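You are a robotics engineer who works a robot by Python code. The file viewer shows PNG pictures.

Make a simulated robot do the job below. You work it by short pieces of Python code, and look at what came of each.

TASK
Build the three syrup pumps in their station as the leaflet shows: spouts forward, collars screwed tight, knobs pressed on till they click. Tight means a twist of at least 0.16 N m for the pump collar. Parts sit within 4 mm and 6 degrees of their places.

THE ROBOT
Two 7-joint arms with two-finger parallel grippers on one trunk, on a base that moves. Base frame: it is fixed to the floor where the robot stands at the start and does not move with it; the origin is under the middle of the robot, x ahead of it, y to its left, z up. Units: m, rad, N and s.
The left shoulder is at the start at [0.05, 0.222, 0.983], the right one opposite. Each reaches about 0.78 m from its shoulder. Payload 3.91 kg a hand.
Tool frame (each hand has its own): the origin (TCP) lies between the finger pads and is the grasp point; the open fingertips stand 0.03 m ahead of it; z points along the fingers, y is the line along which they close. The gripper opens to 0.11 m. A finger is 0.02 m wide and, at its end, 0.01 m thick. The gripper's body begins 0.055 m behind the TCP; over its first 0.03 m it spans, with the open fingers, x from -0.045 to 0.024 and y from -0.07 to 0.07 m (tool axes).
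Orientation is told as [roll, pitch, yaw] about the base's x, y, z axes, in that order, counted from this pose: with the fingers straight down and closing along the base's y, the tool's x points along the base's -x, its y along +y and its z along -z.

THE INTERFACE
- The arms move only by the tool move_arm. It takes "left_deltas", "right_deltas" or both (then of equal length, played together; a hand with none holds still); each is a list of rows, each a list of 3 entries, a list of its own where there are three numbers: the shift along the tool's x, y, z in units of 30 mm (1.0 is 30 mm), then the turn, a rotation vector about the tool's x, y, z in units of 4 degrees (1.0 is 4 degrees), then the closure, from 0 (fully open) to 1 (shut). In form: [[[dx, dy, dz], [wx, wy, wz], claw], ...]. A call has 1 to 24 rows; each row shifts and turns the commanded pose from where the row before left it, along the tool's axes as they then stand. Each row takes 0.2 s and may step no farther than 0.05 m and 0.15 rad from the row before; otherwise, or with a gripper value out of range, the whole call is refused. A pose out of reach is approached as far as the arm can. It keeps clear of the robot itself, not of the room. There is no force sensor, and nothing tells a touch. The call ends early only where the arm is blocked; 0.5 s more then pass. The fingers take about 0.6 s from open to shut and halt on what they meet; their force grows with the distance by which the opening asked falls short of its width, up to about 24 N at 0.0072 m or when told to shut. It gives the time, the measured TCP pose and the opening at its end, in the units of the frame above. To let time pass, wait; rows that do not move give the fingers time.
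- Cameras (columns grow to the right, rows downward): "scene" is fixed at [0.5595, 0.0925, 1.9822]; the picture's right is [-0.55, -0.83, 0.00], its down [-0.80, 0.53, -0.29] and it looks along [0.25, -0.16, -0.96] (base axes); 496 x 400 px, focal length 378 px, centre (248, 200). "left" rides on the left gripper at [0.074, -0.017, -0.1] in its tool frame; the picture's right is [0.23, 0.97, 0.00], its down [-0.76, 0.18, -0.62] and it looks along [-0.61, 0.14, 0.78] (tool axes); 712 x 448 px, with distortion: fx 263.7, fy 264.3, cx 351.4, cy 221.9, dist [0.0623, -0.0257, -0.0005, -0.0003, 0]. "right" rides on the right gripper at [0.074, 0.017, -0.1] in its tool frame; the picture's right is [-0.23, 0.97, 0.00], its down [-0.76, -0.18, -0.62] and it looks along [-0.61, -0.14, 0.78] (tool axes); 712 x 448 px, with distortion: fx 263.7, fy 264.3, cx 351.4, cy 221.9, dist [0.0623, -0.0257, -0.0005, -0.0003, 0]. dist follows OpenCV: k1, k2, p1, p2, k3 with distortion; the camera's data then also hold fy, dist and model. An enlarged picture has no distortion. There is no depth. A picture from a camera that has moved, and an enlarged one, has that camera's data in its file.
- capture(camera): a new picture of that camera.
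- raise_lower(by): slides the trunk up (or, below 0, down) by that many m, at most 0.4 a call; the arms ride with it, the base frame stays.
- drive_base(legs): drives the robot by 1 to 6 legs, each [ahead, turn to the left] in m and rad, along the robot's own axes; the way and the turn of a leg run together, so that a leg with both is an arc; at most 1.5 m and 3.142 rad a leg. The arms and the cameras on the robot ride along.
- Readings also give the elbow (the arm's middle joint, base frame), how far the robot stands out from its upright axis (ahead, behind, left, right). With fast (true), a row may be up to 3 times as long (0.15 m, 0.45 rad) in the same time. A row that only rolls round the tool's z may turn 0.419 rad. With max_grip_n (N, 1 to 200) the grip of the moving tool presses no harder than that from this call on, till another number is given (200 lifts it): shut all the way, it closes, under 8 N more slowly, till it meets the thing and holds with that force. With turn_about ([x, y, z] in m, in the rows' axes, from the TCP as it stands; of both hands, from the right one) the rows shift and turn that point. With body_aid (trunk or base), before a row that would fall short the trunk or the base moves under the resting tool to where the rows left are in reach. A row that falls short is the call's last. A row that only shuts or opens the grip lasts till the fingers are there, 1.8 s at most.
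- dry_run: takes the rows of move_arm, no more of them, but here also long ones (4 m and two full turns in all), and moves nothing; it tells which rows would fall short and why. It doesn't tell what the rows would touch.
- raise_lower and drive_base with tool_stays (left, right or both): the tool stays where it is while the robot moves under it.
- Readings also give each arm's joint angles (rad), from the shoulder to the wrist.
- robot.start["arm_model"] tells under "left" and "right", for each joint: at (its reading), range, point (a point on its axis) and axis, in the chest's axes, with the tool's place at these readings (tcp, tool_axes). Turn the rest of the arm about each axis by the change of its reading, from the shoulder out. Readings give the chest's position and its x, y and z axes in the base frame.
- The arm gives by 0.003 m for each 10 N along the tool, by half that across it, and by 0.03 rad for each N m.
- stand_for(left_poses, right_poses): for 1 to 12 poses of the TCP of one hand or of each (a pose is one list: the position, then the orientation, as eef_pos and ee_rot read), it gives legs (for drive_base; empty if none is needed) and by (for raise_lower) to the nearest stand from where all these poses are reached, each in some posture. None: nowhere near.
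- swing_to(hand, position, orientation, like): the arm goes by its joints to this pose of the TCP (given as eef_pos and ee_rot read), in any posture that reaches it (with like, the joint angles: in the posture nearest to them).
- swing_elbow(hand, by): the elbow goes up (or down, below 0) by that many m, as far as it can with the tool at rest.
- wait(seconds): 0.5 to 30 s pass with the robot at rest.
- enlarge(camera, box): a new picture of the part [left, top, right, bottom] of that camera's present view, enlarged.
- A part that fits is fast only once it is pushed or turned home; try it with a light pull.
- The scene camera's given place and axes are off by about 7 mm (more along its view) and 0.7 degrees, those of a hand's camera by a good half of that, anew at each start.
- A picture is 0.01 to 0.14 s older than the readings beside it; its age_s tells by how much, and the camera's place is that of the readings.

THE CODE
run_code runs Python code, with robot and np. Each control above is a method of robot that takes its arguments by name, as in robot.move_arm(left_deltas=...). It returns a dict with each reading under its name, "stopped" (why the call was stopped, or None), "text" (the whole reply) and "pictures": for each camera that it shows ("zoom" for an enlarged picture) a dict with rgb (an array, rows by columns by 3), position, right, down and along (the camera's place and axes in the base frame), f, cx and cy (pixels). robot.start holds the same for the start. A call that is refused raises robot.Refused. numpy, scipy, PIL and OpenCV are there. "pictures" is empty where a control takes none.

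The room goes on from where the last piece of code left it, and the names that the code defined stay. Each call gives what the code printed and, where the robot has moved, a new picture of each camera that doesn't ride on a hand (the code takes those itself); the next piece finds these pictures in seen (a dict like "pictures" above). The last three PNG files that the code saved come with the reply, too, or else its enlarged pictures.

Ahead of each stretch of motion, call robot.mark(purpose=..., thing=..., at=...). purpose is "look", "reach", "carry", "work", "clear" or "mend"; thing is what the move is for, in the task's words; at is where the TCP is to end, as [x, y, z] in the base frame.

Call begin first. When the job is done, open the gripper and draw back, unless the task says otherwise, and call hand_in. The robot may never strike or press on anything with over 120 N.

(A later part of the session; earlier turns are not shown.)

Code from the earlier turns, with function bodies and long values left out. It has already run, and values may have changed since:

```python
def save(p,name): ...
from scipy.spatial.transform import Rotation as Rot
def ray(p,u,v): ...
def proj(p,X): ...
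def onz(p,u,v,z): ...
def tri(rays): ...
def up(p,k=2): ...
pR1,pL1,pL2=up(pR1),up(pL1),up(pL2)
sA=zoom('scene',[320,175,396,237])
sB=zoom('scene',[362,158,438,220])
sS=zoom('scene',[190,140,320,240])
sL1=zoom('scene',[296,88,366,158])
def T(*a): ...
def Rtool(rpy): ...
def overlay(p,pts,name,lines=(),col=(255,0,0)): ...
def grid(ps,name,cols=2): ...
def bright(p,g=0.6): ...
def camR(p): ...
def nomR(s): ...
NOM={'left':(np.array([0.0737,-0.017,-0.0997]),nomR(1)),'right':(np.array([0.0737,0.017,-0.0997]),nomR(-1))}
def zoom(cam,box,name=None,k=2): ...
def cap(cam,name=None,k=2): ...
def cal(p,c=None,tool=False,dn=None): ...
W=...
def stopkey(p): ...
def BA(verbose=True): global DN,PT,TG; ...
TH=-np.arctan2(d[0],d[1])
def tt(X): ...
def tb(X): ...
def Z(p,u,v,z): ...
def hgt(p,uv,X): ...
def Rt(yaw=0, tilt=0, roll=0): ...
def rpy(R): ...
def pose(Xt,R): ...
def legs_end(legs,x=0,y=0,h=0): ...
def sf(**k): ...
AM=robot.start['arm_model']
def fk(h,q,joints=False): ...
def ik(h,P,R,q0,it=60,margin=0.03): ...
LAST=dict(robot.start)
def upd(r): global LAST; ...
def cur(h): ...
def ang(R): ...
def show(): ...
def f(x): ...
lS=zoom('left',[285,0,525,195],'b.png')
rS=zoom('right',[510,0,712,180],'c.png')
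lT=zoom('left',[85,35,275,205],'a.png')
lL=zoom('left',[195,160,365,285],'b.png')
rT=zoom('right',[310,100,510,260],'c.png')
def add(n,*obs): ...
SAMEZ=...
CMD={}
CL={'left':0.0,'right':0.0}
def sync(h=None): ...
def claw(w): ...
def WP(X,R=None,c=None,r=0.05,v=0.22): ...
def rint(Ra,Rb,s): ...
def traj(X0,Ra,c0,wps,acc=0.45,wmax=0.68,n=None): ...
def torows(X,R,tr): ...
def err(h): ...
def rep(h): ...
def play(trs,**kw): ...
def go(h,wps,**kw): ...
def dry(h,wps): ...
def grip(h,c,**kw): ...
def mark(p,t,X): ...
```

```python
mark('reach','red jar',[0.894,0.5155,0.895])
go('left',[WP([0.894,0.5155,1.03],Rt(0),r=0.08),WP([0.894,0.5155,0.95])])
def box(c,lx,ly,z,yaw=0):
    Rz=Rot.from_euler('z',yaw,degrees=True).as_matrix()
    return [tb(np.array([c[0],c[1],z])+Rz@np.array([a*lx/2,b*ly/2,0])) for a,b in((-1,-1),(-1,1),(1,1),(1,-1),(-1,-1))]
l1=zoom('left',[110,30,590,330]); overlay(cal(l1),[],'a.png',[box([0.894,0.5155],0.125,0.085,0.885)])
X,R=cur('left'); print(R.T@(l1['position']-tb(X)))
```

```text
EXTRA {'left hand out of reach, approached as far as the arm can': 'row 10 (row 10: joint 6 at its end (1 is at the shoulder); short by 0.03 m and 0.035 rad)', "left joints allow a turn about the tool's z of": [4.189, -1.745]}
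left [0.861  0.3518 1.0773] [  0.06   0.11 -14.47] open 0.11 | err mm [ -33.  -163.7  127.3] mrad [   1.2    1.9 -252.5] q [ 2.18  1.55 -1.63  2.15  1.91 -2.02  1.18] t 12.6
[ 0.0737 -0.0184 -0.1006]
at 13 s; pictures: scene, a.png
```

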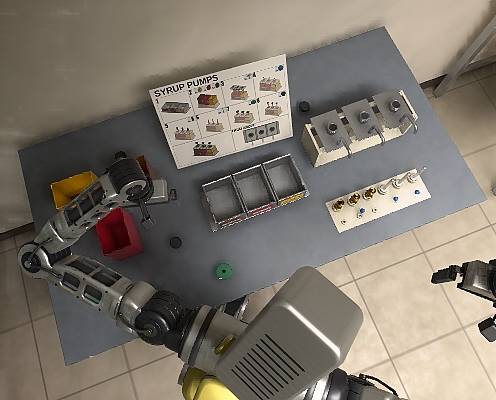

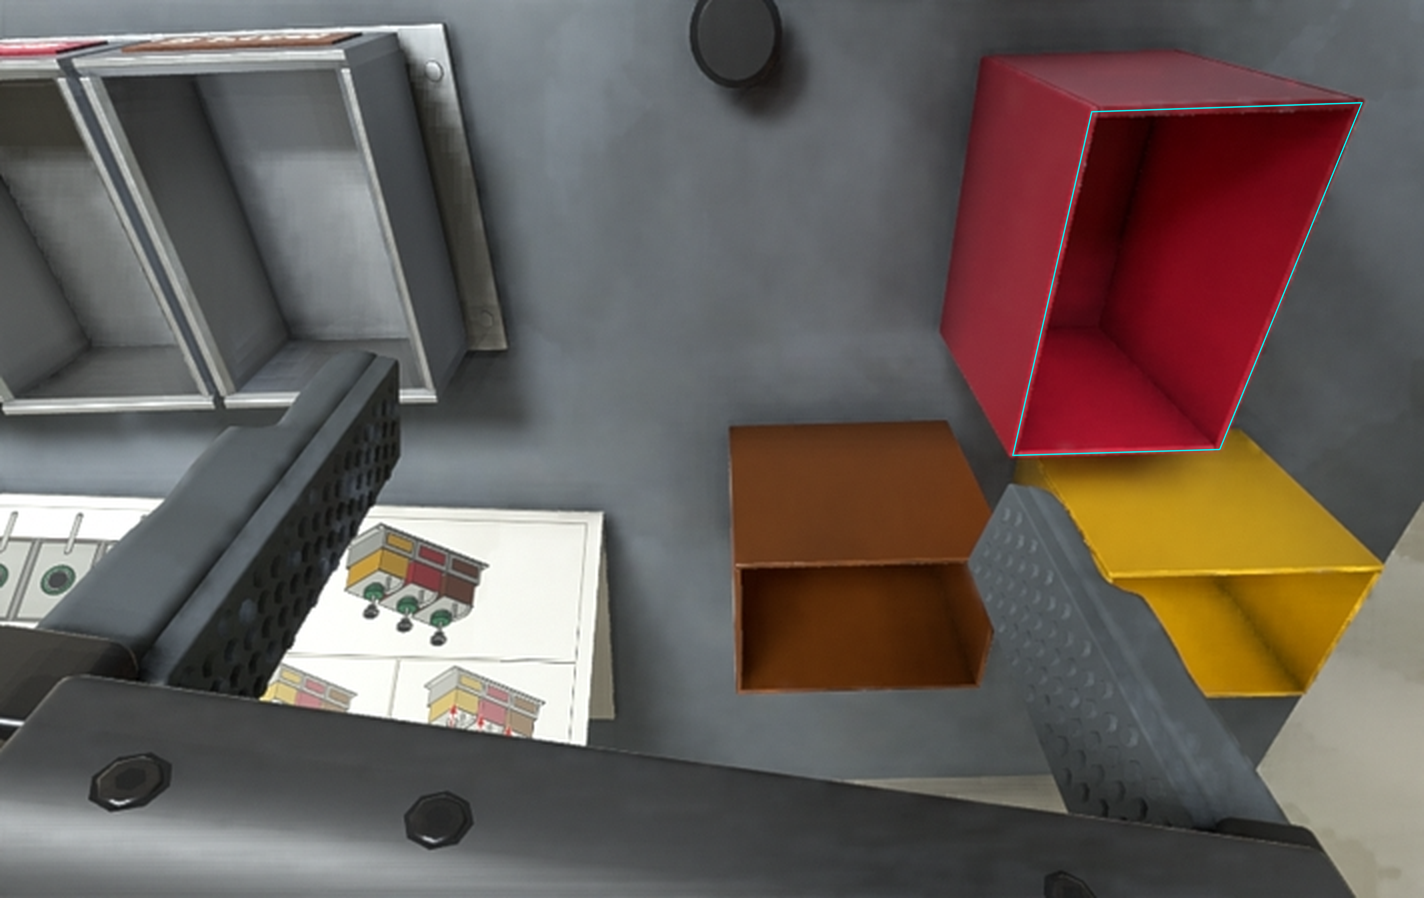

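```python
sync('left')
def chest(): return np.array(LAST['chest position']),np.array(LAST['chest axes']).T
def tochest(X,R,ch=None):
    c,A=ch or chest(); return A.T@(tb(X)-c),A.T@R
def mkchest(x,y,hd,z): return tb([x,y,z]),Rot.from_euler('z',np.radians(hd)+TH).as_matrix()
def selfmotion(h,q,step=0.15,n=14):
    P,R=fk(h,q); out=[]
    for sgn in(-1,1):
        qq=np.array(q,float); prev=None
        for i in range(n):
            p,r,A,Pp=fk(h,qq,True); J=np.concatenate([np.cross(A,p-Pp).T,0.3*A.T]); nv=np.linalg.svd(J)[2][-1]
            if prev is None: nv=nv*sgn*np.sign(nv[np.argmax(np.abs(nv))])
            elif nv@prev<0: nv=-nv
            prev=nv; qq,ok=ik(h,P,R,qq+step*nv,margin=-0.02)
            if not ok: break
            out.append((sgn*(i+1),qq.copy(),fk(h,qq,True)[3][3]))
    for k,qq,e in sorted(out,key=lambda a:a[0]): print(k,np.round(qq,2),np.round(e,3))
q=np.array(LAST['left_joint angles']); print(fk('left',q)[0],tochest(*cur('left'))[0], fk('left',q,True)[3][3])
selfmotion('left',q,0.2,9)
```

```text
[ 0.283   0.3727 -0.0459] [ 0.2828  0.3732 -0.0447] [0.0716 0.5194 0.0137]
-9 [ 2.98  1.54 -2.44  2.16  1.92 -2.    1.18] [0.068 0.519 0.019]
-8 [ 2.98  1.54 -2.44  2.16  1.92 -2.    1.18] [0.068 0.519 0.019]
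-7 [ 2.98  1.54 -2.44  2.16  1.92 -2.    1.18] [0.068 0.519 0.019]
-6 [ 2.99  1.54 -2.45  2.16  1.92 -2.    1.18] [0.068 0.519 0.019]
-5 [ 2.89  1.55 -2.34  2.16  1.91 -2.    1.18] [0.069 0.519 0.018]
-4 [ 2.75  1.55 -2.2   2.16  1.91 -2.01  1.18] [0.07  0.519 0.017]
-3 [ 2.6   1.55 -2.06  2.16  1.91 -2.01  1.18] [0.07  0.519 0.016]
-2 [ 2.46  1.55 -1.91  2.16  1.91 -2.01  1.18] [0.071 0.519 0.015]
-1 [ 2.32  1.55 -1.77  2.16  1.91 -2.02  1.18] [0.071 0.519 0.014]
1 [ 2.04  1.55 -1.49  2.15  1.91 -2.02  1.19] [0.072 0.519 0.013]
2 [ 1.9   1.55 -1.35  2.15  1.91 -2.02  1.19] [0.072 0.519 0.012]
3 [ 1.76  1.55 -1.2   2.15  1.91 -2.03  1.19] [0.073 0.519 0.012]
4 [ 1.7   1.55 -1.14  2.16  1.9  -2.03  1.19] [0.073 0.519 0.011]
5 [ 1.7   1.55 -1.14  2.16  1.9  -2.03  1.19] [0.073 0.519 0.011]
6 [ 1.7   1.55 -1.14  2.16  1.9  -2.03  1.19] [0.073 0.519 0.011]
7 [ 1.69  1.55 -1.14  2.16  1.9  -2.03  1.19] [0.073 0.519 0.011]
8 [ 1.7   1.55 -1.14  2.16  1.9  -2.03  1.19] [0.073 0.519 0.011]
9 [ 1.7   1.55 -1.14  2.16  1.9  -2.03  1.19] [0.073 0.519 0.011]
at 13 s; pictures: none, as the robot has not moved
```

```python
def play(trs,**kw):
    N=max(len(t) for t in trs.values())
    trs={h:t+[t[-1]]*(N-len(t)) for h,t in trs.items()}
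    for i in range(0,N,24):
        a={h+'_deltas':torows(*CMD[h],t[i:i+24]) for h,t in trs.items()}
        r=upd(robot.move_arm(**a,**kw))
        extra={k:v for k,v in r.items() if k not in robot.start and k!='pictures'}
        if extra: print('EXTRA',extra)
        for h,t in trs.items(): s=t[min(i+24,N)-1]; CMD[h]=(s['X'].copy(),s['R'].copy()); CL[h]=s['c']
        if r.get('stopped') or any(('short' in k or 'reach' in k) for k in extra):
            for h in trs: rep(h); sync(h)
            raise RuntimeError('move ended early')
    for h in trs: rep(h)
    return r
mark('reach','red jar',[0.894,0.5155,0.895])
upd(robot.raise_lower(by=0.10,tool_stays='left')); print(LAST['text']); sync(); show()
dry('left',[WP([0.894,0.5155,1.0],Rt(0),r=0.06),WP([0.894,0.5155,0.895]),WP([0.894,0.5155,0.98]),WP([0.8836,0.066,0.98]),WP([0.8836,0.066,0.9])])
```

```text
t: 13.1
left_eef_pos: [0.9155, 0.1639, 1.0773]
left_ee_rot: [0.003, 0.002, -0.463]
left_opening: 0.11
left_joint angles: [2.182, 1.55, -1.63, 2.154, 1.909, -2.019, 1.187]
left_elbow: [0.9151, 0.4188, 1.1368]
left hand out of reach, approached as far as the arm can: row 1
right_eef_pos: [0.3661, -0.2739, 1.2511]
right_ee_rot: [-0.001, 0.001, -0.969]
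right_opening: 0.11
right_joint angles: [-0.113, 2.299, 0.663, 1.597, -0.773, 1.929, -2.667]
right_elbow: [0.1368, -0.1334, 1.3271]
trunk travel left (down, up): [-0.365, 0.118]
robot x, y, heading: [0.4471, 0.1825, -0.969]
stands out: [0.377, 0.293, 0.581, 0.509]
chest position: [0.4477, 0.1855, 1.122]
chest axes: [[0.5669, -0.8238, 0.0], [0.8238, 0.5669, 0.0], [0.0, 0.0, 1.0]]
left [0.8611 0.3515 1.0773] [  0.17   0.11 -14.47] open 0.11 q [ 2.18  1.55 -1.63  2.15  1.91 -2.02  1.19] elbow [0.8074 0.6007 1.1368]
right [ 0.4152 -0.1914  1.2511] [ -0.06   0.06 -43.46] open 0.11 q [-0.11  2.3   0.66  1.6  -0.77  1.93 -2.67] elbow [ 0.1616 -0.1019  1.3271]
t 13.1 base [0.3991 0.2719] -43.5 chest z 1.122
21 rows: left hand would fall short: row 1, 2, 3, 4 (row 1: joint 6 at its end (1 is at the shoulder); short by 0.014 m and 0.017 rad; another posture of the arm reaches the last pose; with body_aid the robot looks for a place from which the rows are in reach)
at 13 s; pictures: scene
```

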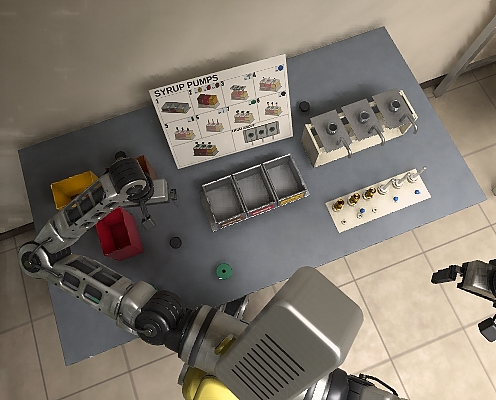

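```python
rng=np.random.default_rng(0)
def sols(h,X,R,ch=None,n=80):
    P,Rr=tochest(X,R,ch); lo,hi=np.array(AM[h]['range']).T; out=[]
    for i in range(n):
        q,ok=ik(h,P,Rr,rng.uniform(lo,hi),it=50)
        if ok: out.append(q)
    return out
def marg(h,q):
    lo,hi=np.array(AM[h]['range']).T; return np.minimum(q-lo,hi-q)
S=sols('left',[0.894,0.5155,0.95],Rt(0),n=150)
for q in sorted(S,key=lambda q:(q[5]>0,q[1]>1.57,q[0])): print(np.round(q,2),np.round(fk('left',q,True)[3][3],3),round(marg('left',q).min(),2))
for d in ([0,0,-0.03],[0.02,0,0],[0.02,-0.02,-0.02],[0,0.03,-0.06]):
    dry('left',[WP(CMD['left'][0]+d)])
```

```text
[-1.12  0.99  1.4   2.1   1.47 -1.88  0.71] [-0.08   0.482 -0.066] 0.03
[-1.12  0.99  1.4   2.1   1.46 -1.88  0.71] [-0.08   0.482 -0.067] 0.04
[-1.1   0.99  1.4   2.1   1.46 -1.89  0.71] [-0.079  0.482 -0.069] 0.05
[-1.1   0.99  1.39  2.1   1.46 -1.89  0.71] [-0.079  0.482 -0.069] 0.05
[-1.09  0.99  1.39  2.1   1.46 -1.89  0.71] [-0.079  0.482 -0.071] 0.06
[-1.09  0.99  1.39  2.1   1.46 -1.89  0.71] [-0.078  0.482 -0.071] 0.06
[-1.07  0.99  1.38  2.1   1.45 -1.9   0.71] [-0.078  0.482 -0.073] 0.08
[-1.01  0.98  1.35  2.1   1.43 -1.94  0.7 ] [-0.074  0.48  -0.084] 0.07
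[-1.    0.98  1.34  2.1   1.42 -1.95  0.7 ] [-0.073  0.48  -0.085] 0.06
[-0.98  0.98  1.34  2.1   1.42 -1.96  0.7 ] [-0.072  0.48  -0.087] 0.05
[-0.97  0.98  1.33  2.1   1.41 -1.96  0.7 ] [-0.071  0.48  -0.089] 0.04
[-0.96  0.98  1.32  2.1   1.41 -1.97  0.7 ] [-0.071  0.479 -0.091] 0.04
[-0.95  0.97  1.32  2.1   1.41 -1.98  0.7 ] [-0.07   0.479 -0.093] 0.03
[ 1.23  0.14  1.34  2.1  -1.41 -1.97 -1.41] [ 0.327  0.283 -0.092] 0.03
[ 1.23  0.14  1.34  2.1  -1.41 -1.97 -1.41] [ 0.327  0.283 -0.092] 0.03
[ 1.25  0.14  1.35  2.1  -1.42 -1.95 -1.41] [ 0.329  0.282 -0.087] 0.05
[ 1.26  0.14  1.35  2.1  -1.42 -1.95 -1.41] [ 0.329  0.282 -0.086] 0.05
[ 1.3   0.13  1.37  2.1  -1.45 -1.91 -1.42] [ 0.333  0.279 -0.074] 0.1
[ 1.32  0.12  1.38  2.1  -1.46 -1.89 -1.42] [ 0.335  0.278 -0.069] 0.12
[ 1.34  0.12  1.39  2.1  -1.47 -1.87 -1.42] [ 0.336  0.277 -0.065] 0.14
[ 1.35  0.12  1.39  2.1  -1.48 -1.86 -1.42] [ 0.337  0.277 -0.062] 0.15
[ 1.47  0.1   1.45  2.1  -1.55 -1.73 -1.43] [ 0.343  0.272 -0.027] 0.28
[ 1.72  0.09  1.58  2.1  -1.68 -1.48 -1.42] [0.342 0.268 0.043] 0.42
[ 1.86  0.09  1.66  2.1  -1.77 -1.33 -1.4 ] [0.332 0.27  0.084] 0.42
[ 1.9   0.1   1.68  2.1  -1.8  -1.29 -1.39] [0.329 0.271 0.094] 0.42
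[ 2.12  0.13  1.79  2.1  -1.94 -1.07 -1.32] [0.302 0.281 0.149] 0.42
[ 2.36  0.2   1.9   2.1  -2.17 -0.85 -1.17] [0.257 0.3   0.2  ] 0.42
[ 2.77  0.37  2.05  2.1  -2.83 -0.57 -0.63] [0.156 0.347 0.249] 0.03
[ 0.1   2.53 -1.02  2.1   2.47 -0.67  0.22] [0.036 0.407 0.234] 0.03
[ 0.19  2.49 -1.02  2.1   2.35 -0.73  0.32] [0.017 0.417 0.224] 0.08
[ 0.39  2.4  -1.04  2.1   2.14 -0.87  0.48] [-0.02   0.437  0.195] 0.17
[ 0.49  2.36 -1.06  2.1   2.06 -0.94  0.53] [-0.034  0.445  0.18 ] 0.21
[ 0.65  2.3  -1.1   2.1   1.96 -1.06  0.6 ] [-0.055  0.456  0.152] 0.27
[ 1.03  2.2  -1.24  2.1   1.78 -1.31  0.68] [-0.083  0.475  0.087] 0.37
[ 1.07  2.19 -1.26  2.1   1.77 -1.34  0.69] [-0.085  0.476  0.081] 0.38
[ 1.11  2.18 -1.28  2.1   1.75 -1.36  0.69] [-0.087  0.477  0.074] 0.38
[ 1.12  2.18 -1.28  2.1   1.75 -1.37  0.69] [-0.087  0.477  0.073] 0.38
[ 1.27  2.16 -1.35  2.1   1.7  -1.46  0.71] [-0.091  0.481  0.048] 0.41
[ 1.51  2.14 -1.48  2.1   1.62 -1.6   0.72] [-0.093  0.484  0.01 ] 0.41
[ 1.65  2.13 -1.54  2.1   1.58 -1.67  0.72] [-0.091  0.485 -0.01 ] 0.34
[ 1.72  2.13 -1.58  2.1   1.56 -1.71  0.72] [-0.09   0.485 -0.021] 0.3
[ 1.76  2.13 -1.61  2.1   1.55 -1.73  0.72] [-0.089  0.485 -0.028] 0.28
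[ 2.02  2.15 -1.74  2.1   1.47 -1.87  0.71] [-0.08   0.482 -0.066] 0.13
[ 2.08  2.15 -1.77  2.1   1.45 -1.91  0.71] [-0.077  0.481 -0.076] 0.1
[ 2.09  2.15 -1.77  2.1   1.44 -1.91  0.71] [-0.076  0.481 -0.076] 0.09
[ 2.13  2.16 -1.79  2.1   1.43 -1.94  0.7 ] [-0.074  0.48  -0.083] 0.07
[ 2.19  2.17 -1.82  2.1   1.41 -1.97  0.7 ] [-0.071  0.479 -0.091] 0.04
[ 2.19  2.17 -1.82  2.1   1.41 -1.97  0.7 ] [-0.07   0.479 -0.092] 0.03
[ 2.19  2.17 -1.82  2.1   1.41 -1.97  0.7 ] [-0.07   0.479 -0.092] 0.03
[-1.12  0.99  1.4   2.1  -1.68  1.87 -2.43] [-0.08   0.482 -0.066] 0.03
[-1.12  0.99  1.4   2.1  -1.68  1.88 -2.43] [-0.08   0.482 -0.067] 0.03
[-1.12  0.99  1.4   2.1  -1.68  1.88 -2.43] [-0.08   0.482 -0.067] 0.03
[-1.12  0.99  1.4   2.1  -1.68  1.88 -2.43] [-0.08   0.482 -0.067] 0.04
[-1.08  0.99  1.38  2.1  -1.69  1.9  -2.43] [-0.078  0.482 -0.072] 0.07
[-0.99  0.98  1.34  2.1  -1.72  1.95 -2.44] [-0.073  0.48  -0.086] 0.06
[1.25 0.14 1.35 2.1  1.72 1.95 1.73] [ 0.329  0.282 -0.087] 0.05
[1.27 0.13 1.35 2.1  1.71 1.94 1.73] [ 0.331  0.281 -0.082] 0.07
[1.28 0.13 1.36 2.1  1.71 1.93 1.73] [ 0.331  0.281 -0.081] 0.08
[1.29 0.13 1.36 2.1  1.7  1.92 1.72] [ 0.332  0.28  -0.078] 0.09
[1.3  0.13 1.37 2.1  1.7  1.91 1.72] [ 0.333  0.28  -0.076] 0.1
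[1.32 0.12 1.38 2.1  1.68 1.89 1.72] [ 0.334  0.278 -0.07 ] 0.12
[1.44 0.1  1.44 2.1  1.61 1.76 1.71] [ 0.342  0.273 -0.036] 0.24
[1.44 0.1  1.44 2.1  1.61 1.76 1.71] [ 0.342  0.273 -0.035] 0.25
[1.46 0.1  1.45 2.1  1.6  1.74 1.71] [ 0.343  0.272 -0.03 ] 0.27
[1.48 0.1  1.46 2.1  1.59 1.72 1.71] [ 0.343  0.271 -0.025] 0.29
[1.49 0.1  1.47 2.1  1.58 1.71 1.71] [ 0.344  0.271 -0.02 ] 0.3
[1.76 0.09 1.6  2.1  1.43 1.44 1.73] [0.34  0.268 0.054] 0.42
[1.97 0.11 1.71 2.1  1.3  1.22 1.77] [0.322 0.273 0.112] 0.42
[2.16 0.14 1.81 2.1  1.17 1.04 1.84] [0.295 0.284 0.158] 0.42
[2.35 0.2  1.89 2.1  0.99 0.86 1.96] [0.26  0.298 0.197] 0.42
[2.35 0.2  1.89 2.1  0.99 0.86 1.96] [0.26  0.299 0.198] 0.42
[2.88 0.42 2.07 2.1  0.07 0.55 2.72] [0.128 0.36  0.253] 0.09
[ 0.45  2.37 -1.06  2.1  -1.05  0.92 -2.63] [-0.029  0.442  0.185] 0.19
[ 0.49  2.36 -1.06  2.1  -1.08  0.94 -2.61] [-0.035  0.445  0.179] 0.21
[ 0.63  2.3  -1.1   2.1  -1.18  1.05 -2.55] [-0.053  0.455  0.155] 0.26
[ 0.81  2.25 -1.16  2.1  -1.27  1.17 -2.5 ] [-0.069  0.465  0.125] 0.32
[ 0.83  2.24 -1.16  2.1  -1.28  1.18 -2.49] [-0.071  0.466  0.122] 0.32
[ 0.84  2.24 -1.17  2.1  -1.28  1.19 -2.49] [-0.072  0.467  0.12 ] 0.32
[ 0.88  2.23 -1.18  2.1  -1.3   1.22 -2.48] [-0.075  0.469  0.112] 0.34
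[ 1.1   2.18 -1.27  2.1  -1.39  1.36 -2.45] [-0.086  0.477  0.076] 0.38
[ 1.14  2.18 -1.29  2.1  -1.4   1.38 -2.44] [-0.088  0.478  0.069] 0.39
[ 1.29  2.16 -1.36  2.1  -1.45  1.47 -2.43] [-0.091  0.481  0.045] 0.41
[ 1.46  2.14 -1.45  2.1  -1.5   1.56 -2.42] [-0.093  0.483  0.019] 0.42
[ 1.48  2.14 -1.46  2.1  -1.51  1.58 -2.42] [-0.093  0.484  0.015] 0.42
[ 1.68  2.13 -1.57  2.1  -1.57  1.69 -2.42] [-0.091  0.485 -0.016] 0.32
[ 1.89  2.14 -1.67  2.1  -1.63  1.8  -2.42] [-0.085  0.484 -0.047] 0.21
[ 2.04  2.15 -1.75  2.1  -1.68  1.88 -2.43] [-0.079  0.482 -0.069] 0.12
[ 2.05  2.15 -1.76  2.1  -1.69  1.89 -2.43] [-0.078  0.482 -0.071] 0.11
3 rows: every row is in reach
2 rows: every row is in reach
3 rows: every row is in reach
4 rows: every row is in reach
at 13 s; pictures: scene
```

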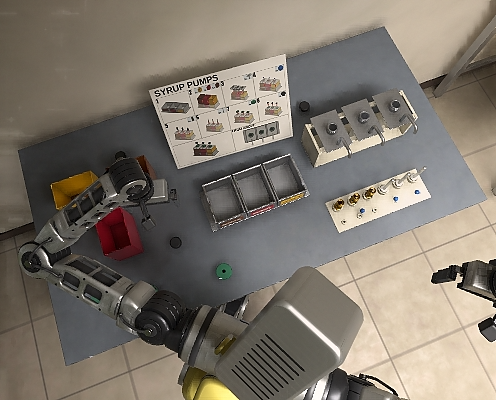

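```python
w=[WP([0.872,0.38,0.99],Rt(-10),r=0.05),WP([0.894,0.5155,0.96],Rt(0),r=0.03),WP([0.894,0.5155,0.93],v=0.1)]
dry('left',w)
go('left',w)
l1=zoom('left',[110,30,590,330]); overlay(cal(l1),[],'a.png',[box([0.894,0.5155],0.125,0.085,0.885)])
```

```text
8 rows: every row is in reach
EXTRA {"left joints allow a turn about the tool's z of": [3.665, -2.269]}
left [0.8967 0.5145 0.9292] [-0.29  0.23 -0.2 ] open 0.11 | err mm [ 2.7 -1.  -0.8] mrad [-5.   4.  -3.5] q [ 1.71  2.13 -1.66  2.09  1.53 -1.63  0.71] t 15.2
at 15 s; pictures: scene, a.png
```

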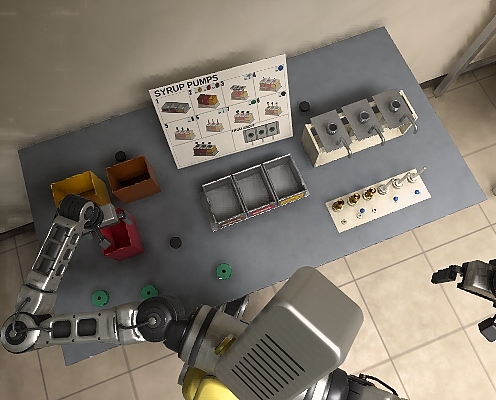

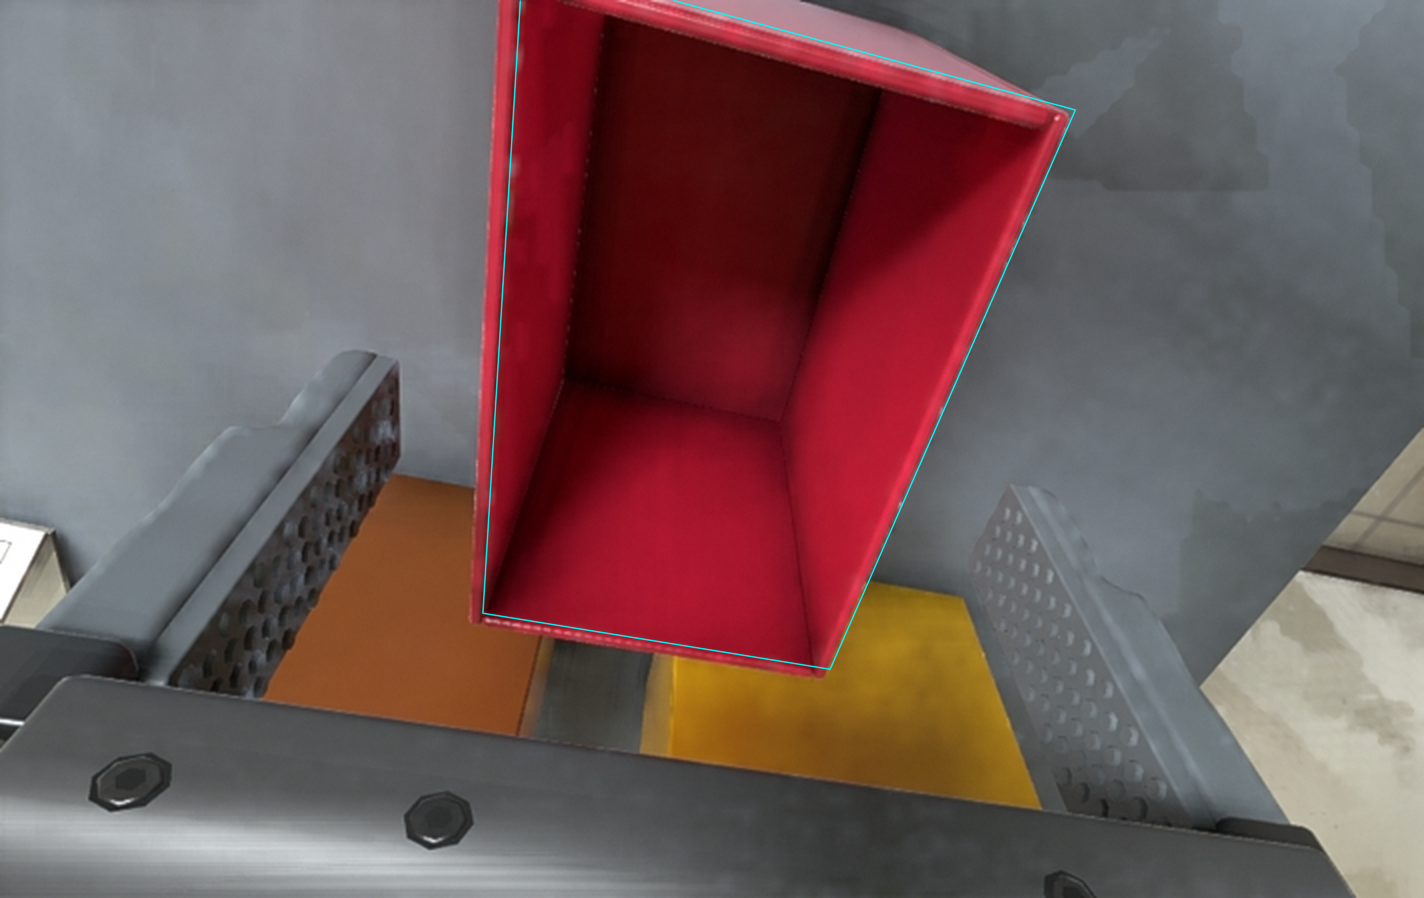

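```python
def toolpose(p):
    Pn,Rn=NOM[p['cam']]; R=camR(p)@Rn.T; return tt(np.array(p['position'])-R@Pn),R
l2=zoom('left',[160,0,560,270],'a.png')
X,R=toolpose(l2); print(X,ang(R)); print(cur('left')[0])
p=tochest(*cur('left')); print(fk('left',LAST['left_joint angles'])[0]-p[0])
print([Z(l1,*a,0.885) for a in((471,622),(826,677),(1070,116))])
```

```text
[0.8986 0.5149 0.9301] [-0.2096  0.2302 -0.2668]
[0.8967 0.5145 0.9292]
[-0.0015  0.0011 -0.001 ]
[array([0.96  , 0.4705, 0.885 ]), array([0.9595, 0.558 , 0.885 ]), array([0.8325, 0.5577, 0.885 ])]
at 15 s; pictures: a.png
```

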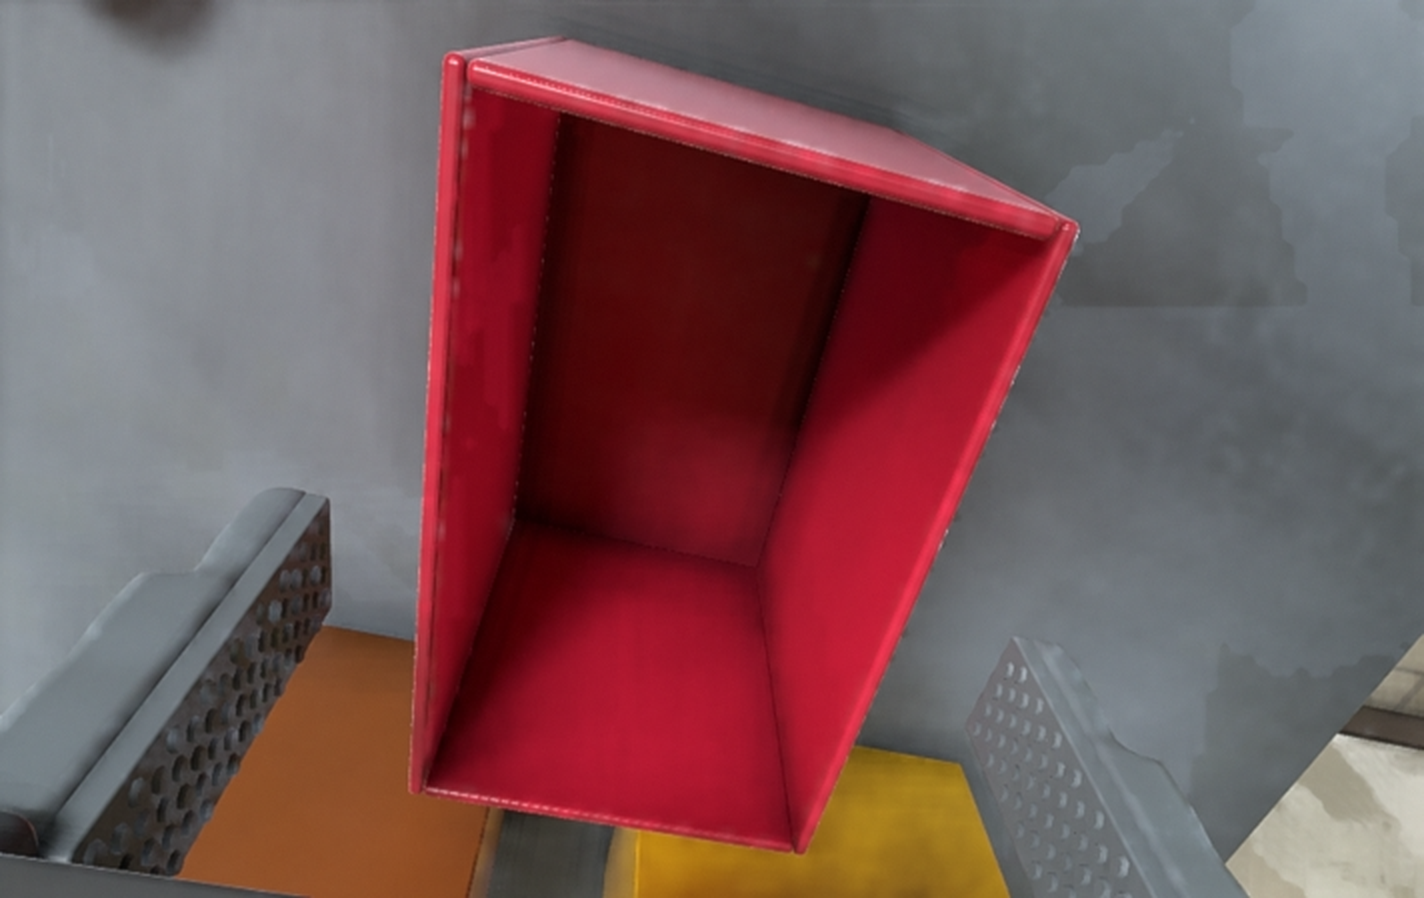

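```python
def est(h,p):
    X1,R1=cur(h); X2,R2=toolpose(p); return (X1+X2)/2,rint(R1,R2,0.5)
CMD['left']=est('left',l2)
go('left',[WP([0.8948,0.5138,0.896],Rt(0),c=claw(0.1),v=0.1)])
grip('left',1.0)
l3=zoom('left',[130,0,590,290],'a.png'); print(toolpose(l3)[0],ang(toolpose(l3)[1]))
```

```text
EXTRA {"left joints allow a turn about the tool's z of": [3.665, -2.269]}
left [0.8913 0.5134 0.8971] [ 0.4  -0.11  0.2 ] open 0.1001 | err mm [-3.5 -0.4  1.1] mrad [ 7.  -2.   3.5] q [ 1.67  2.14 -1.76  2.11  1.47 -1.52  0.73] t 16.6
EXTRA {"left joints allow a turn about the tool's z of": [3.665, -2.269]}
left [0.8912 0.5136 0.8974] [ 0.29 -0.11  0.2 ] open 0.0855 | err mm [-3.6 -0.2  1.4] mrad [ 5.  -2.   3.5] q [ 1.68  2.14 -1.75  2.11  1.47 -1.53  0.73] t 17.6
[0.8923 0.5125 0.8958] [ 0.3036 -0.1076 -0.0013]
at 18 s; pictures: scene, a.png
```

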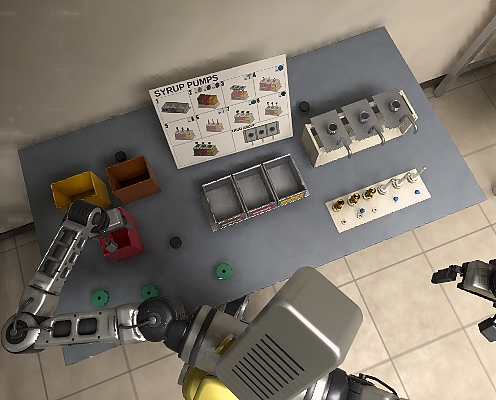

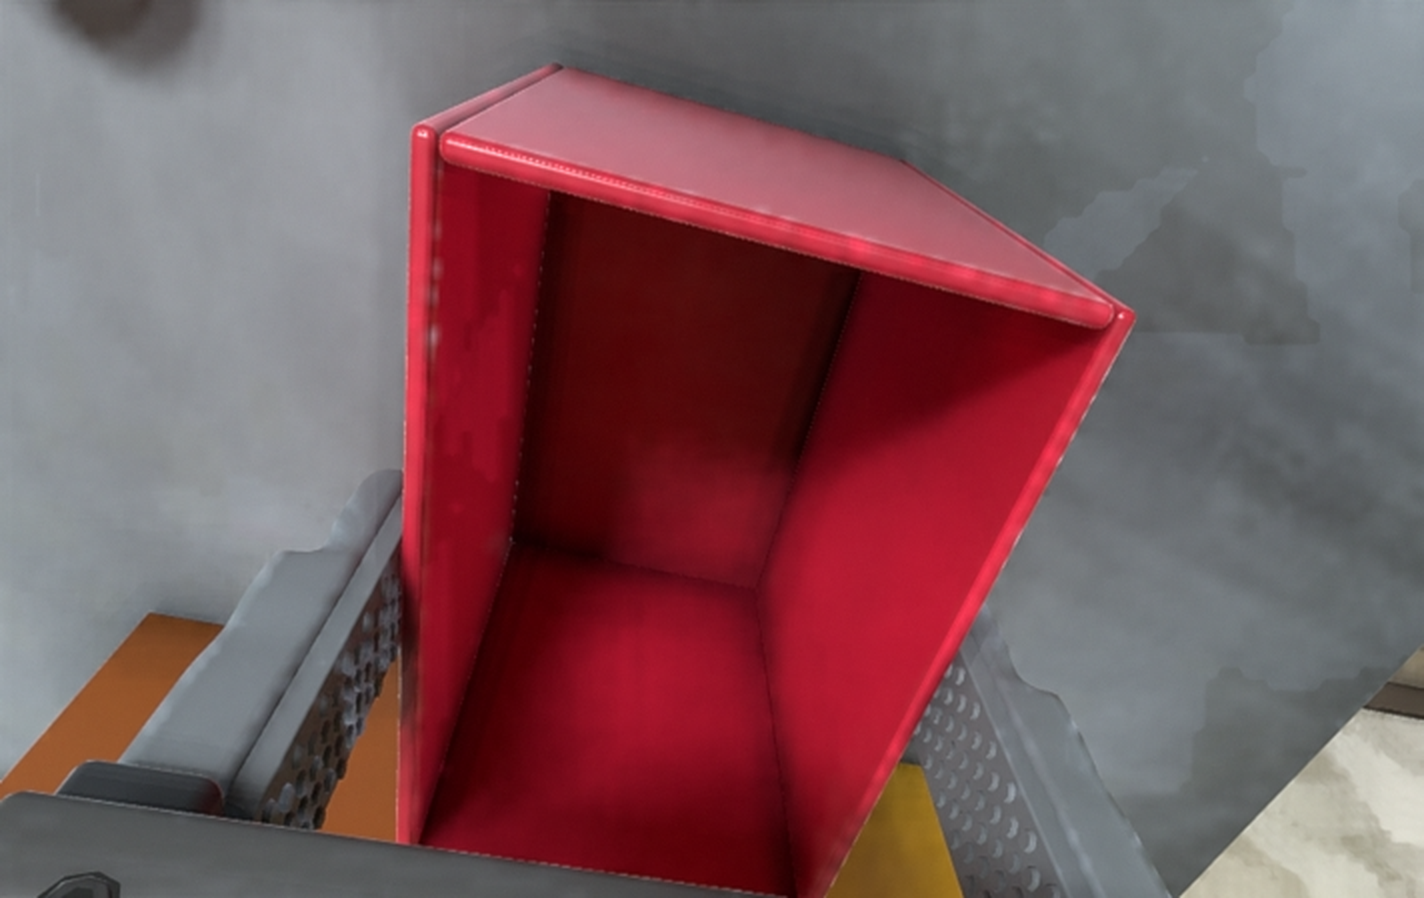

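```python
LOG=[]
def rep(h):
    X,R=cur(h); e=err(h); LOG.append((h,LAST['t'],CMD[h][0].copy(),e)); print(h,X,np.round(ang(R),2),'open',LAST[h+'_opening'],'| err mm',np.round(e[0],1),'mrad',np.round(e[1],1),'q',np.round(LAST[h+'_joint angles'],2),'t',LAST['t'])
def play(trs,**kw):
    N=max(len(t) for t in trs.values())
    trs={h:t+[t[-1]]*(N-len(t)) for h,t in trs.items()}
    for i in range(0,N,24):
        a={h+'_deltas':torows(*CMD[h],t[i:i+24]) for h,t in trs.items()}
        r=upd(robot.move_arm(**a,**kw))
        extra={k:v for k,v in r.items() if k not in robot.start and k!='pictures' and 'allow a turn' not in k}
        if extra: print('EXTRA',extra)
        for h,t in trs.items(): s=t[min(i+24,N)-1]; CMD[h]=(s['X'].copy(),s['R'].copy()); CL[h]=s['c']
        if r.get('stopped') or any(('short' in k or 'reach' in k) for k in extra):
            for h in trs: rep(h); sync(h)
            raise RuntimeError('move ended early')
    for h in trs: rep(h)
    return r
CMD['left']=(np.array([0.8915,0.5132,0.8968]),rint(cur('left')[1],toolpose(l3)[1],0.4))
mark('carry','red jar',[0.881,0.0664,0.9])
z0=LAST['chest position'][2]
upd(robot.raise_lower(by=0.10)); dz=LAST['chest position'][2]-z0; print(dz)
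for h in CMD: CMD[h]=(CMD[h][0]+[0,0,0.1],CMD[h][1]); rep(h)
w=[WP([0.881,0.0664,0.997],Rt(0),r=0.03),WP([0.881,0.0664,0.975],v=0.1)]
dry('left',w); go('left',w)
l3=zoom('left',[100,0,620,325],'a.png'); print(toolpose(l3)[0],ang(toolpose(l3)[1]))
```

```text
STOPPED: the arm was blocked (the scanner: something stands in the trunk's way); the commanded pose is now the measured one
0.05510000000000015
left [0.8926 0.514  0.9475] [ 0.29 -0.11  0.2 ] open 0.0855 | err mm [  1.1   0.8 -49.3] mrad [-0.1 -0.   1.4] q [ 1.7   2.14 -1.77  2.11  1.46 -1.53  0.73] t 20.2
right [ 0.4151 -0.1902  1.3027] [ -0.06   0.06 -43.46] open 0.11 | err mm [ -0.2   1.2 -48.4] mrad [0. 0. 0.] q [-0.12  2.3   0.67  1.6  -0.77  1.93 -2.66] t 20.2
13 rows: every row is in reach
left [0.8834 0.0643 0.9268] [0.   0.   0.31] open 0.0002 | err mm [  2.4  -2.1 -48.2] mrad [0.  0.  5.5] q [ 1.61  0.64 -1.8   1.52  1.61 -1.36  1.64] t 23.3
[0.8839 0.0634 0.9277] [-0.0113  0.1355  0.2853]
at 23 s; pictures: scene, a.png
```

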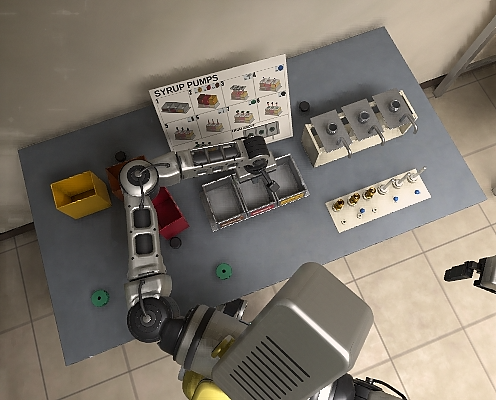

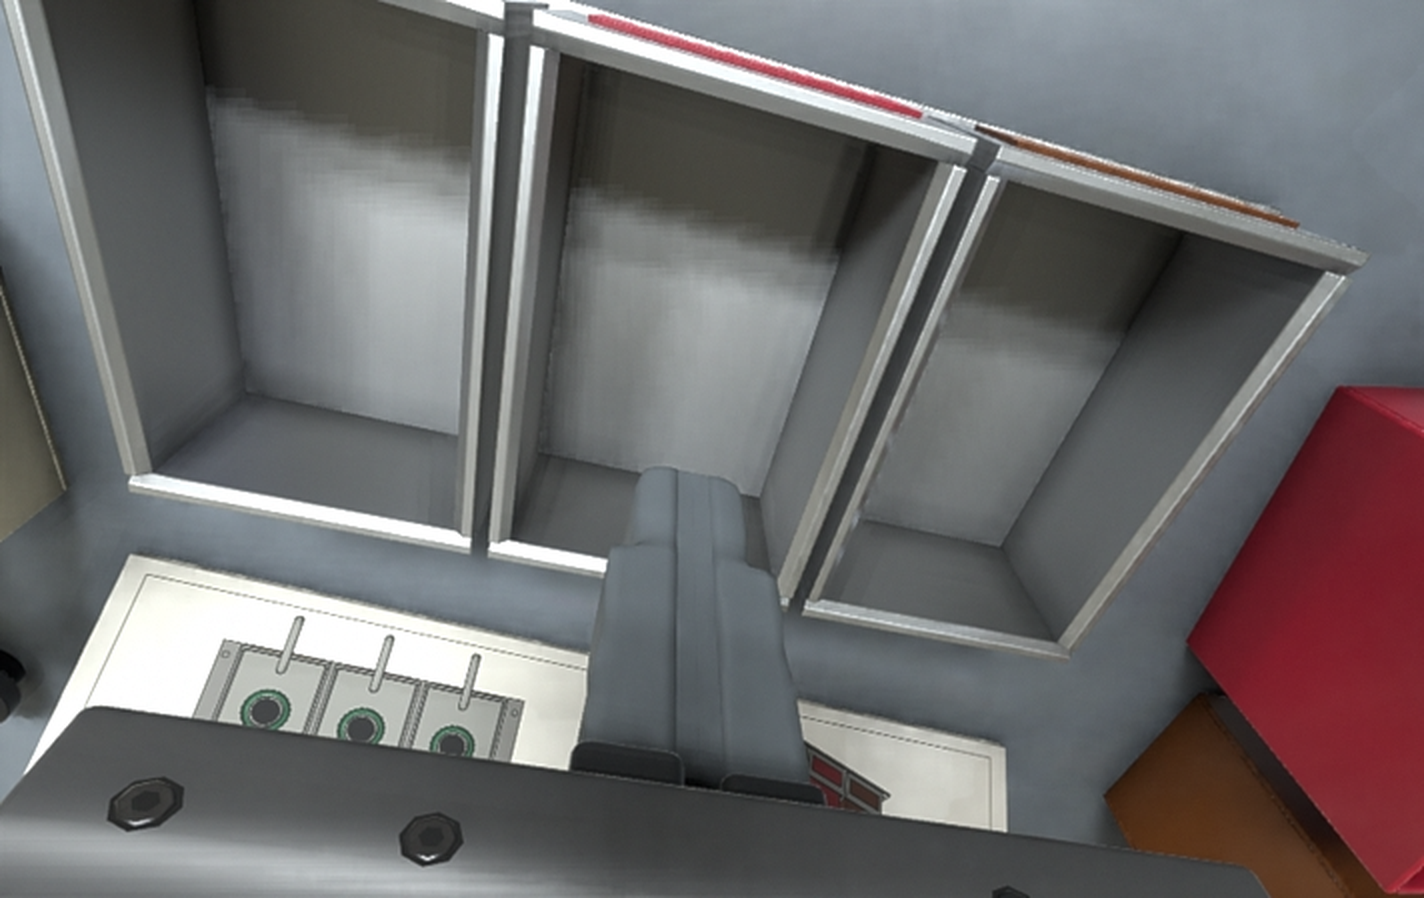

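```python
def upd(r):
    global LAST
    LAST=r
    if r.get('stopped'): print('STOPPED:',r['stopped'])
    return r
def body(r):
    upd(r); sync(); show()
    if r.get('stopped') or r.get('cut short'): raise RuntimeError('body move ended early: %s %s'%(r.get('stopped'),r.get('cut short')))
CMD['left']=(CMD['left'][0]-[0,0,0.0487],CMD['left'][1]); sync('right')
m1=zoom('left',[470,60,712,448],'a.png')
m2=zoom('scene',[90,140,230,260],'b.png')
m3=cap('left','c.png')
```

```text
at 23 s; pictures: a.png, b.png, c.png
```

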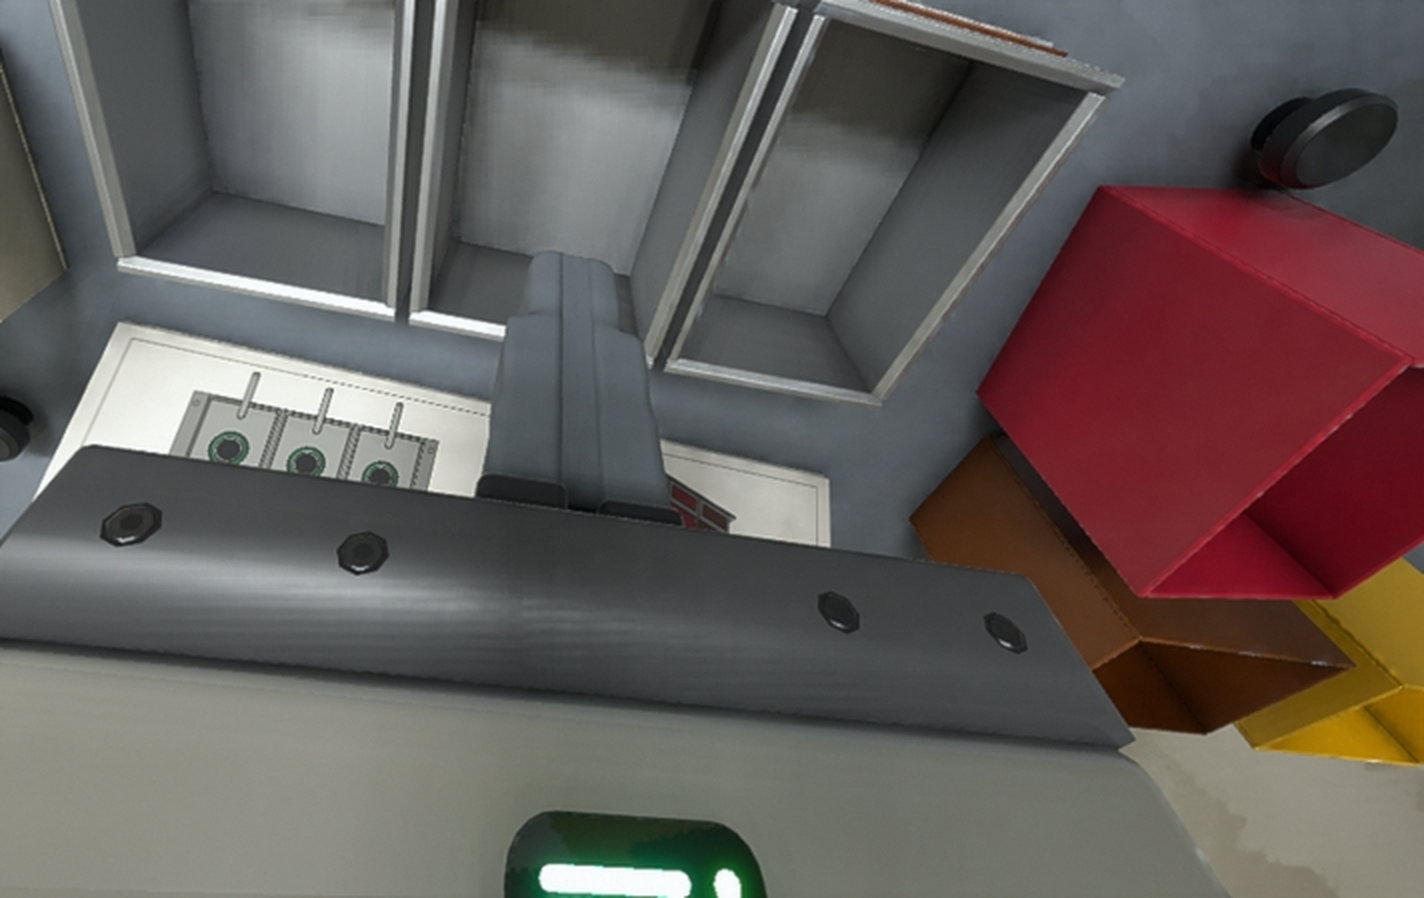

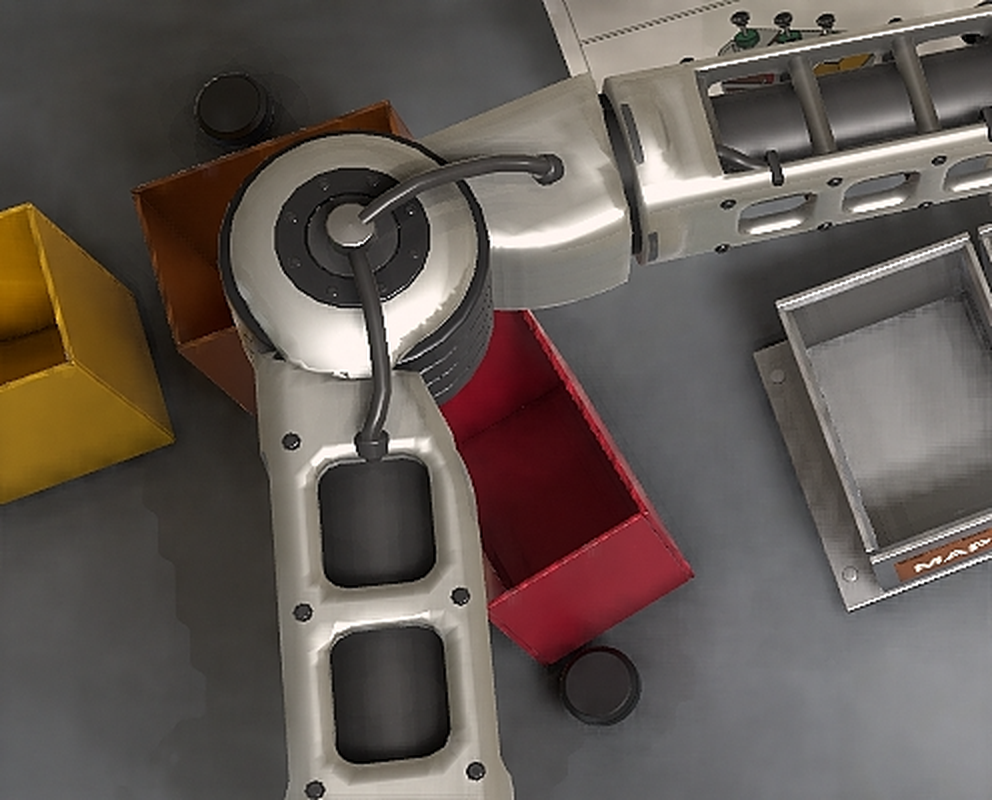

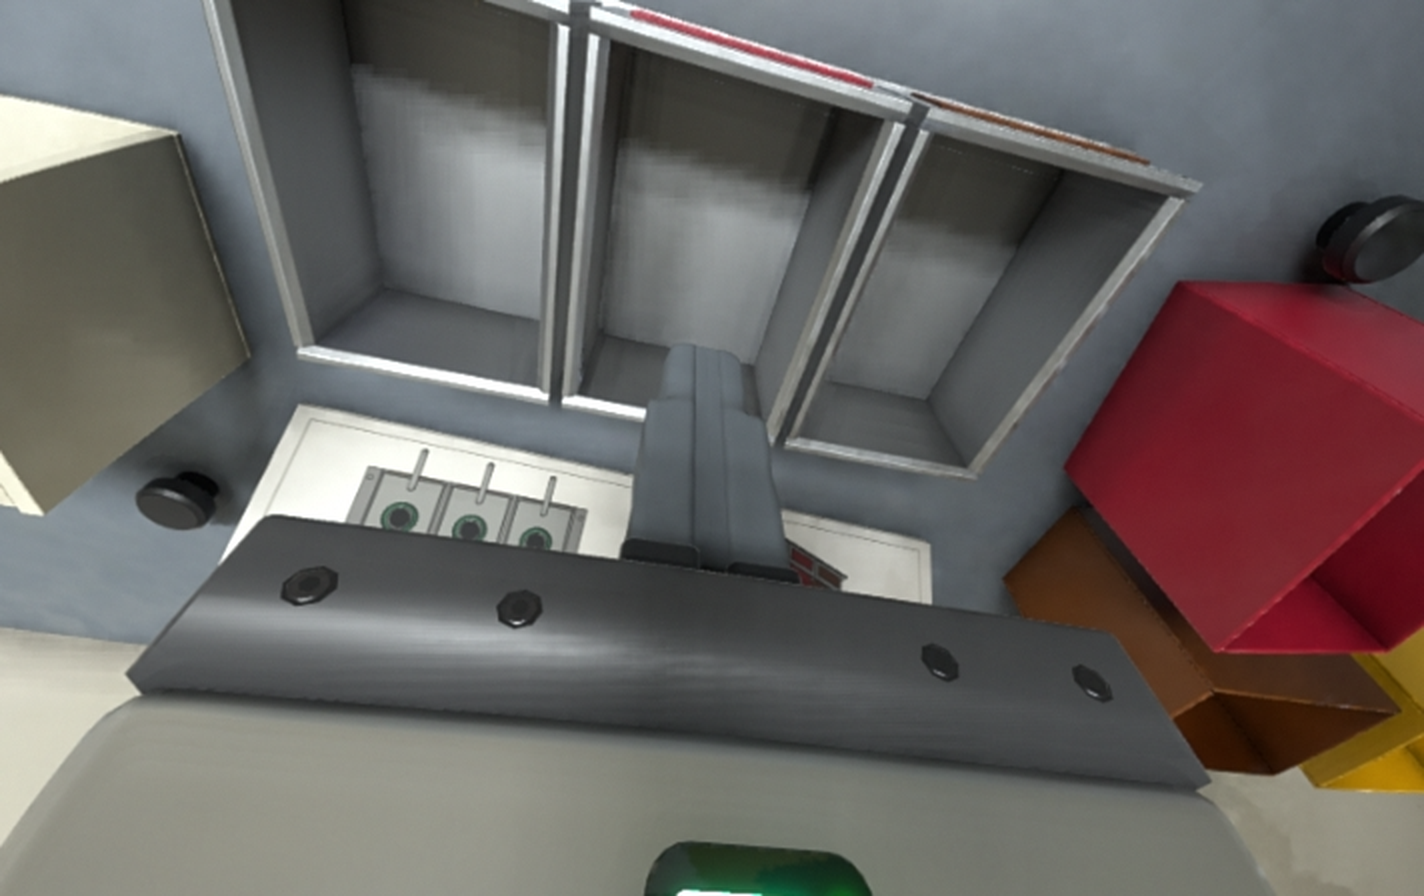

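```python
A=[Z(m1,*a,0.886) for a in((1412,358),(1141,597),(1336,597))]; B=[Z(m2,*a,0.886) for a in((649,511),(530,310),(489,607))]
print(A,B)
print([Z(m1,*a,0.756) for a in((1101,185),(976,392))],[Z(m2,*a,0.756) for a in((693,576),(545,663))])
print('knob2',Z(m2,599,683,0.777))
print('bays',[Z(l3,*a,0.825) for a in((129,489),(470,552),(489,557),(804,613),(1069,658),(1368,257),(1003,142),(977,137),(536,6))])
print('brown',[Z(m1,*a,0.886) for a in((1140,640),(1354,665),(1206,733))],'yellow',[Z(m1,*a,0.886) for a in((1401,688),(1251,747))])
```

```text
[array([0.8573, 0.3105, 0.886 ]), array([0.9822, 0.3347, 0.886 ]), array([0.964 , 0.4159, 0.886 ])] [array([0.8579, 0.3057, 0.886 ]), array([0.9686, 0.3271, 0.886 ]), array([0.8419, 0.386 , 0.886 ])]
[array([0.8573, 0.3094, 0.756 ]), array([0.9807, 0.3328, 0.756 ])] [array([0.858 , 0.3072, 0.756 ]), array([0.8427, 0.3895, 0.756 ])]
knob2 [0.8184 0.3648 0.777 ]
bays [array([ 0.9551, -0.0913,  0.825 ]), array([0.9552, 0.0099, 0.825 ]), array([0.9558, 0.016 , 0.825 ]), array([0.955 , 0.1227, 0.825 ]), array([0.9534, 0.2228, 0.825 ]), array([0.815 , 0.2234, 0.825 ]), array([0.8134, 0.1226, 0.825 ]), array([0.8139, 0.1163, 0.825 ]), array([0.8135, 0.016 , 0.825 ])]
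brown [array([1.0127, 0.3631, 0.886 ]), array([1.0102, 0.4849, 0.886 ]), array([1.093, 0.484, 0.886])] yellow [array([1.0245, 0.5338, 0.886 ]), array([1.104 , 0.5278, 0.886 ])]
at 23 s; pictures: none, as the robot has not moved
```

```python
J=[0.9113,0.3618]
mark('mend','red jar',J+[0.895])
w=[WP([0.895,0.2,0.965],Rt(5),c=0.0,r=0.08),WP(J+[0.965],Rt(10.8),r=0.045),WP(J+[0.894],v=0.1)]
dry('left',w); go('left',w)
l3=zoom('left',[130,0,590,290]); overlay(cal(l3),[],'a.png',[box(J,0.126,0.086,0.886,10.8),box(J,0.126,0.086,0.756,10.8)]); print(toolpose(l3)[0],ang(toolpose(l3)[1]))
```

```text
11 rows: every row is in reach
left [0.9132 0.3658 0.8942] [-0.17 -0.29 10.68] open 0.1101 | err mm [1.9 4.  0.2] mrad [-2.  -5.5 -2. ] q [ 1.54  1.62 -1.87  2.05  1.41 -1.28  1.4 ] t 25.9
[0.9139 0.3634 0.8953] [-0.1706 -0.2302 10.566 ]
at 26 s; pictures: scene, a.png
```

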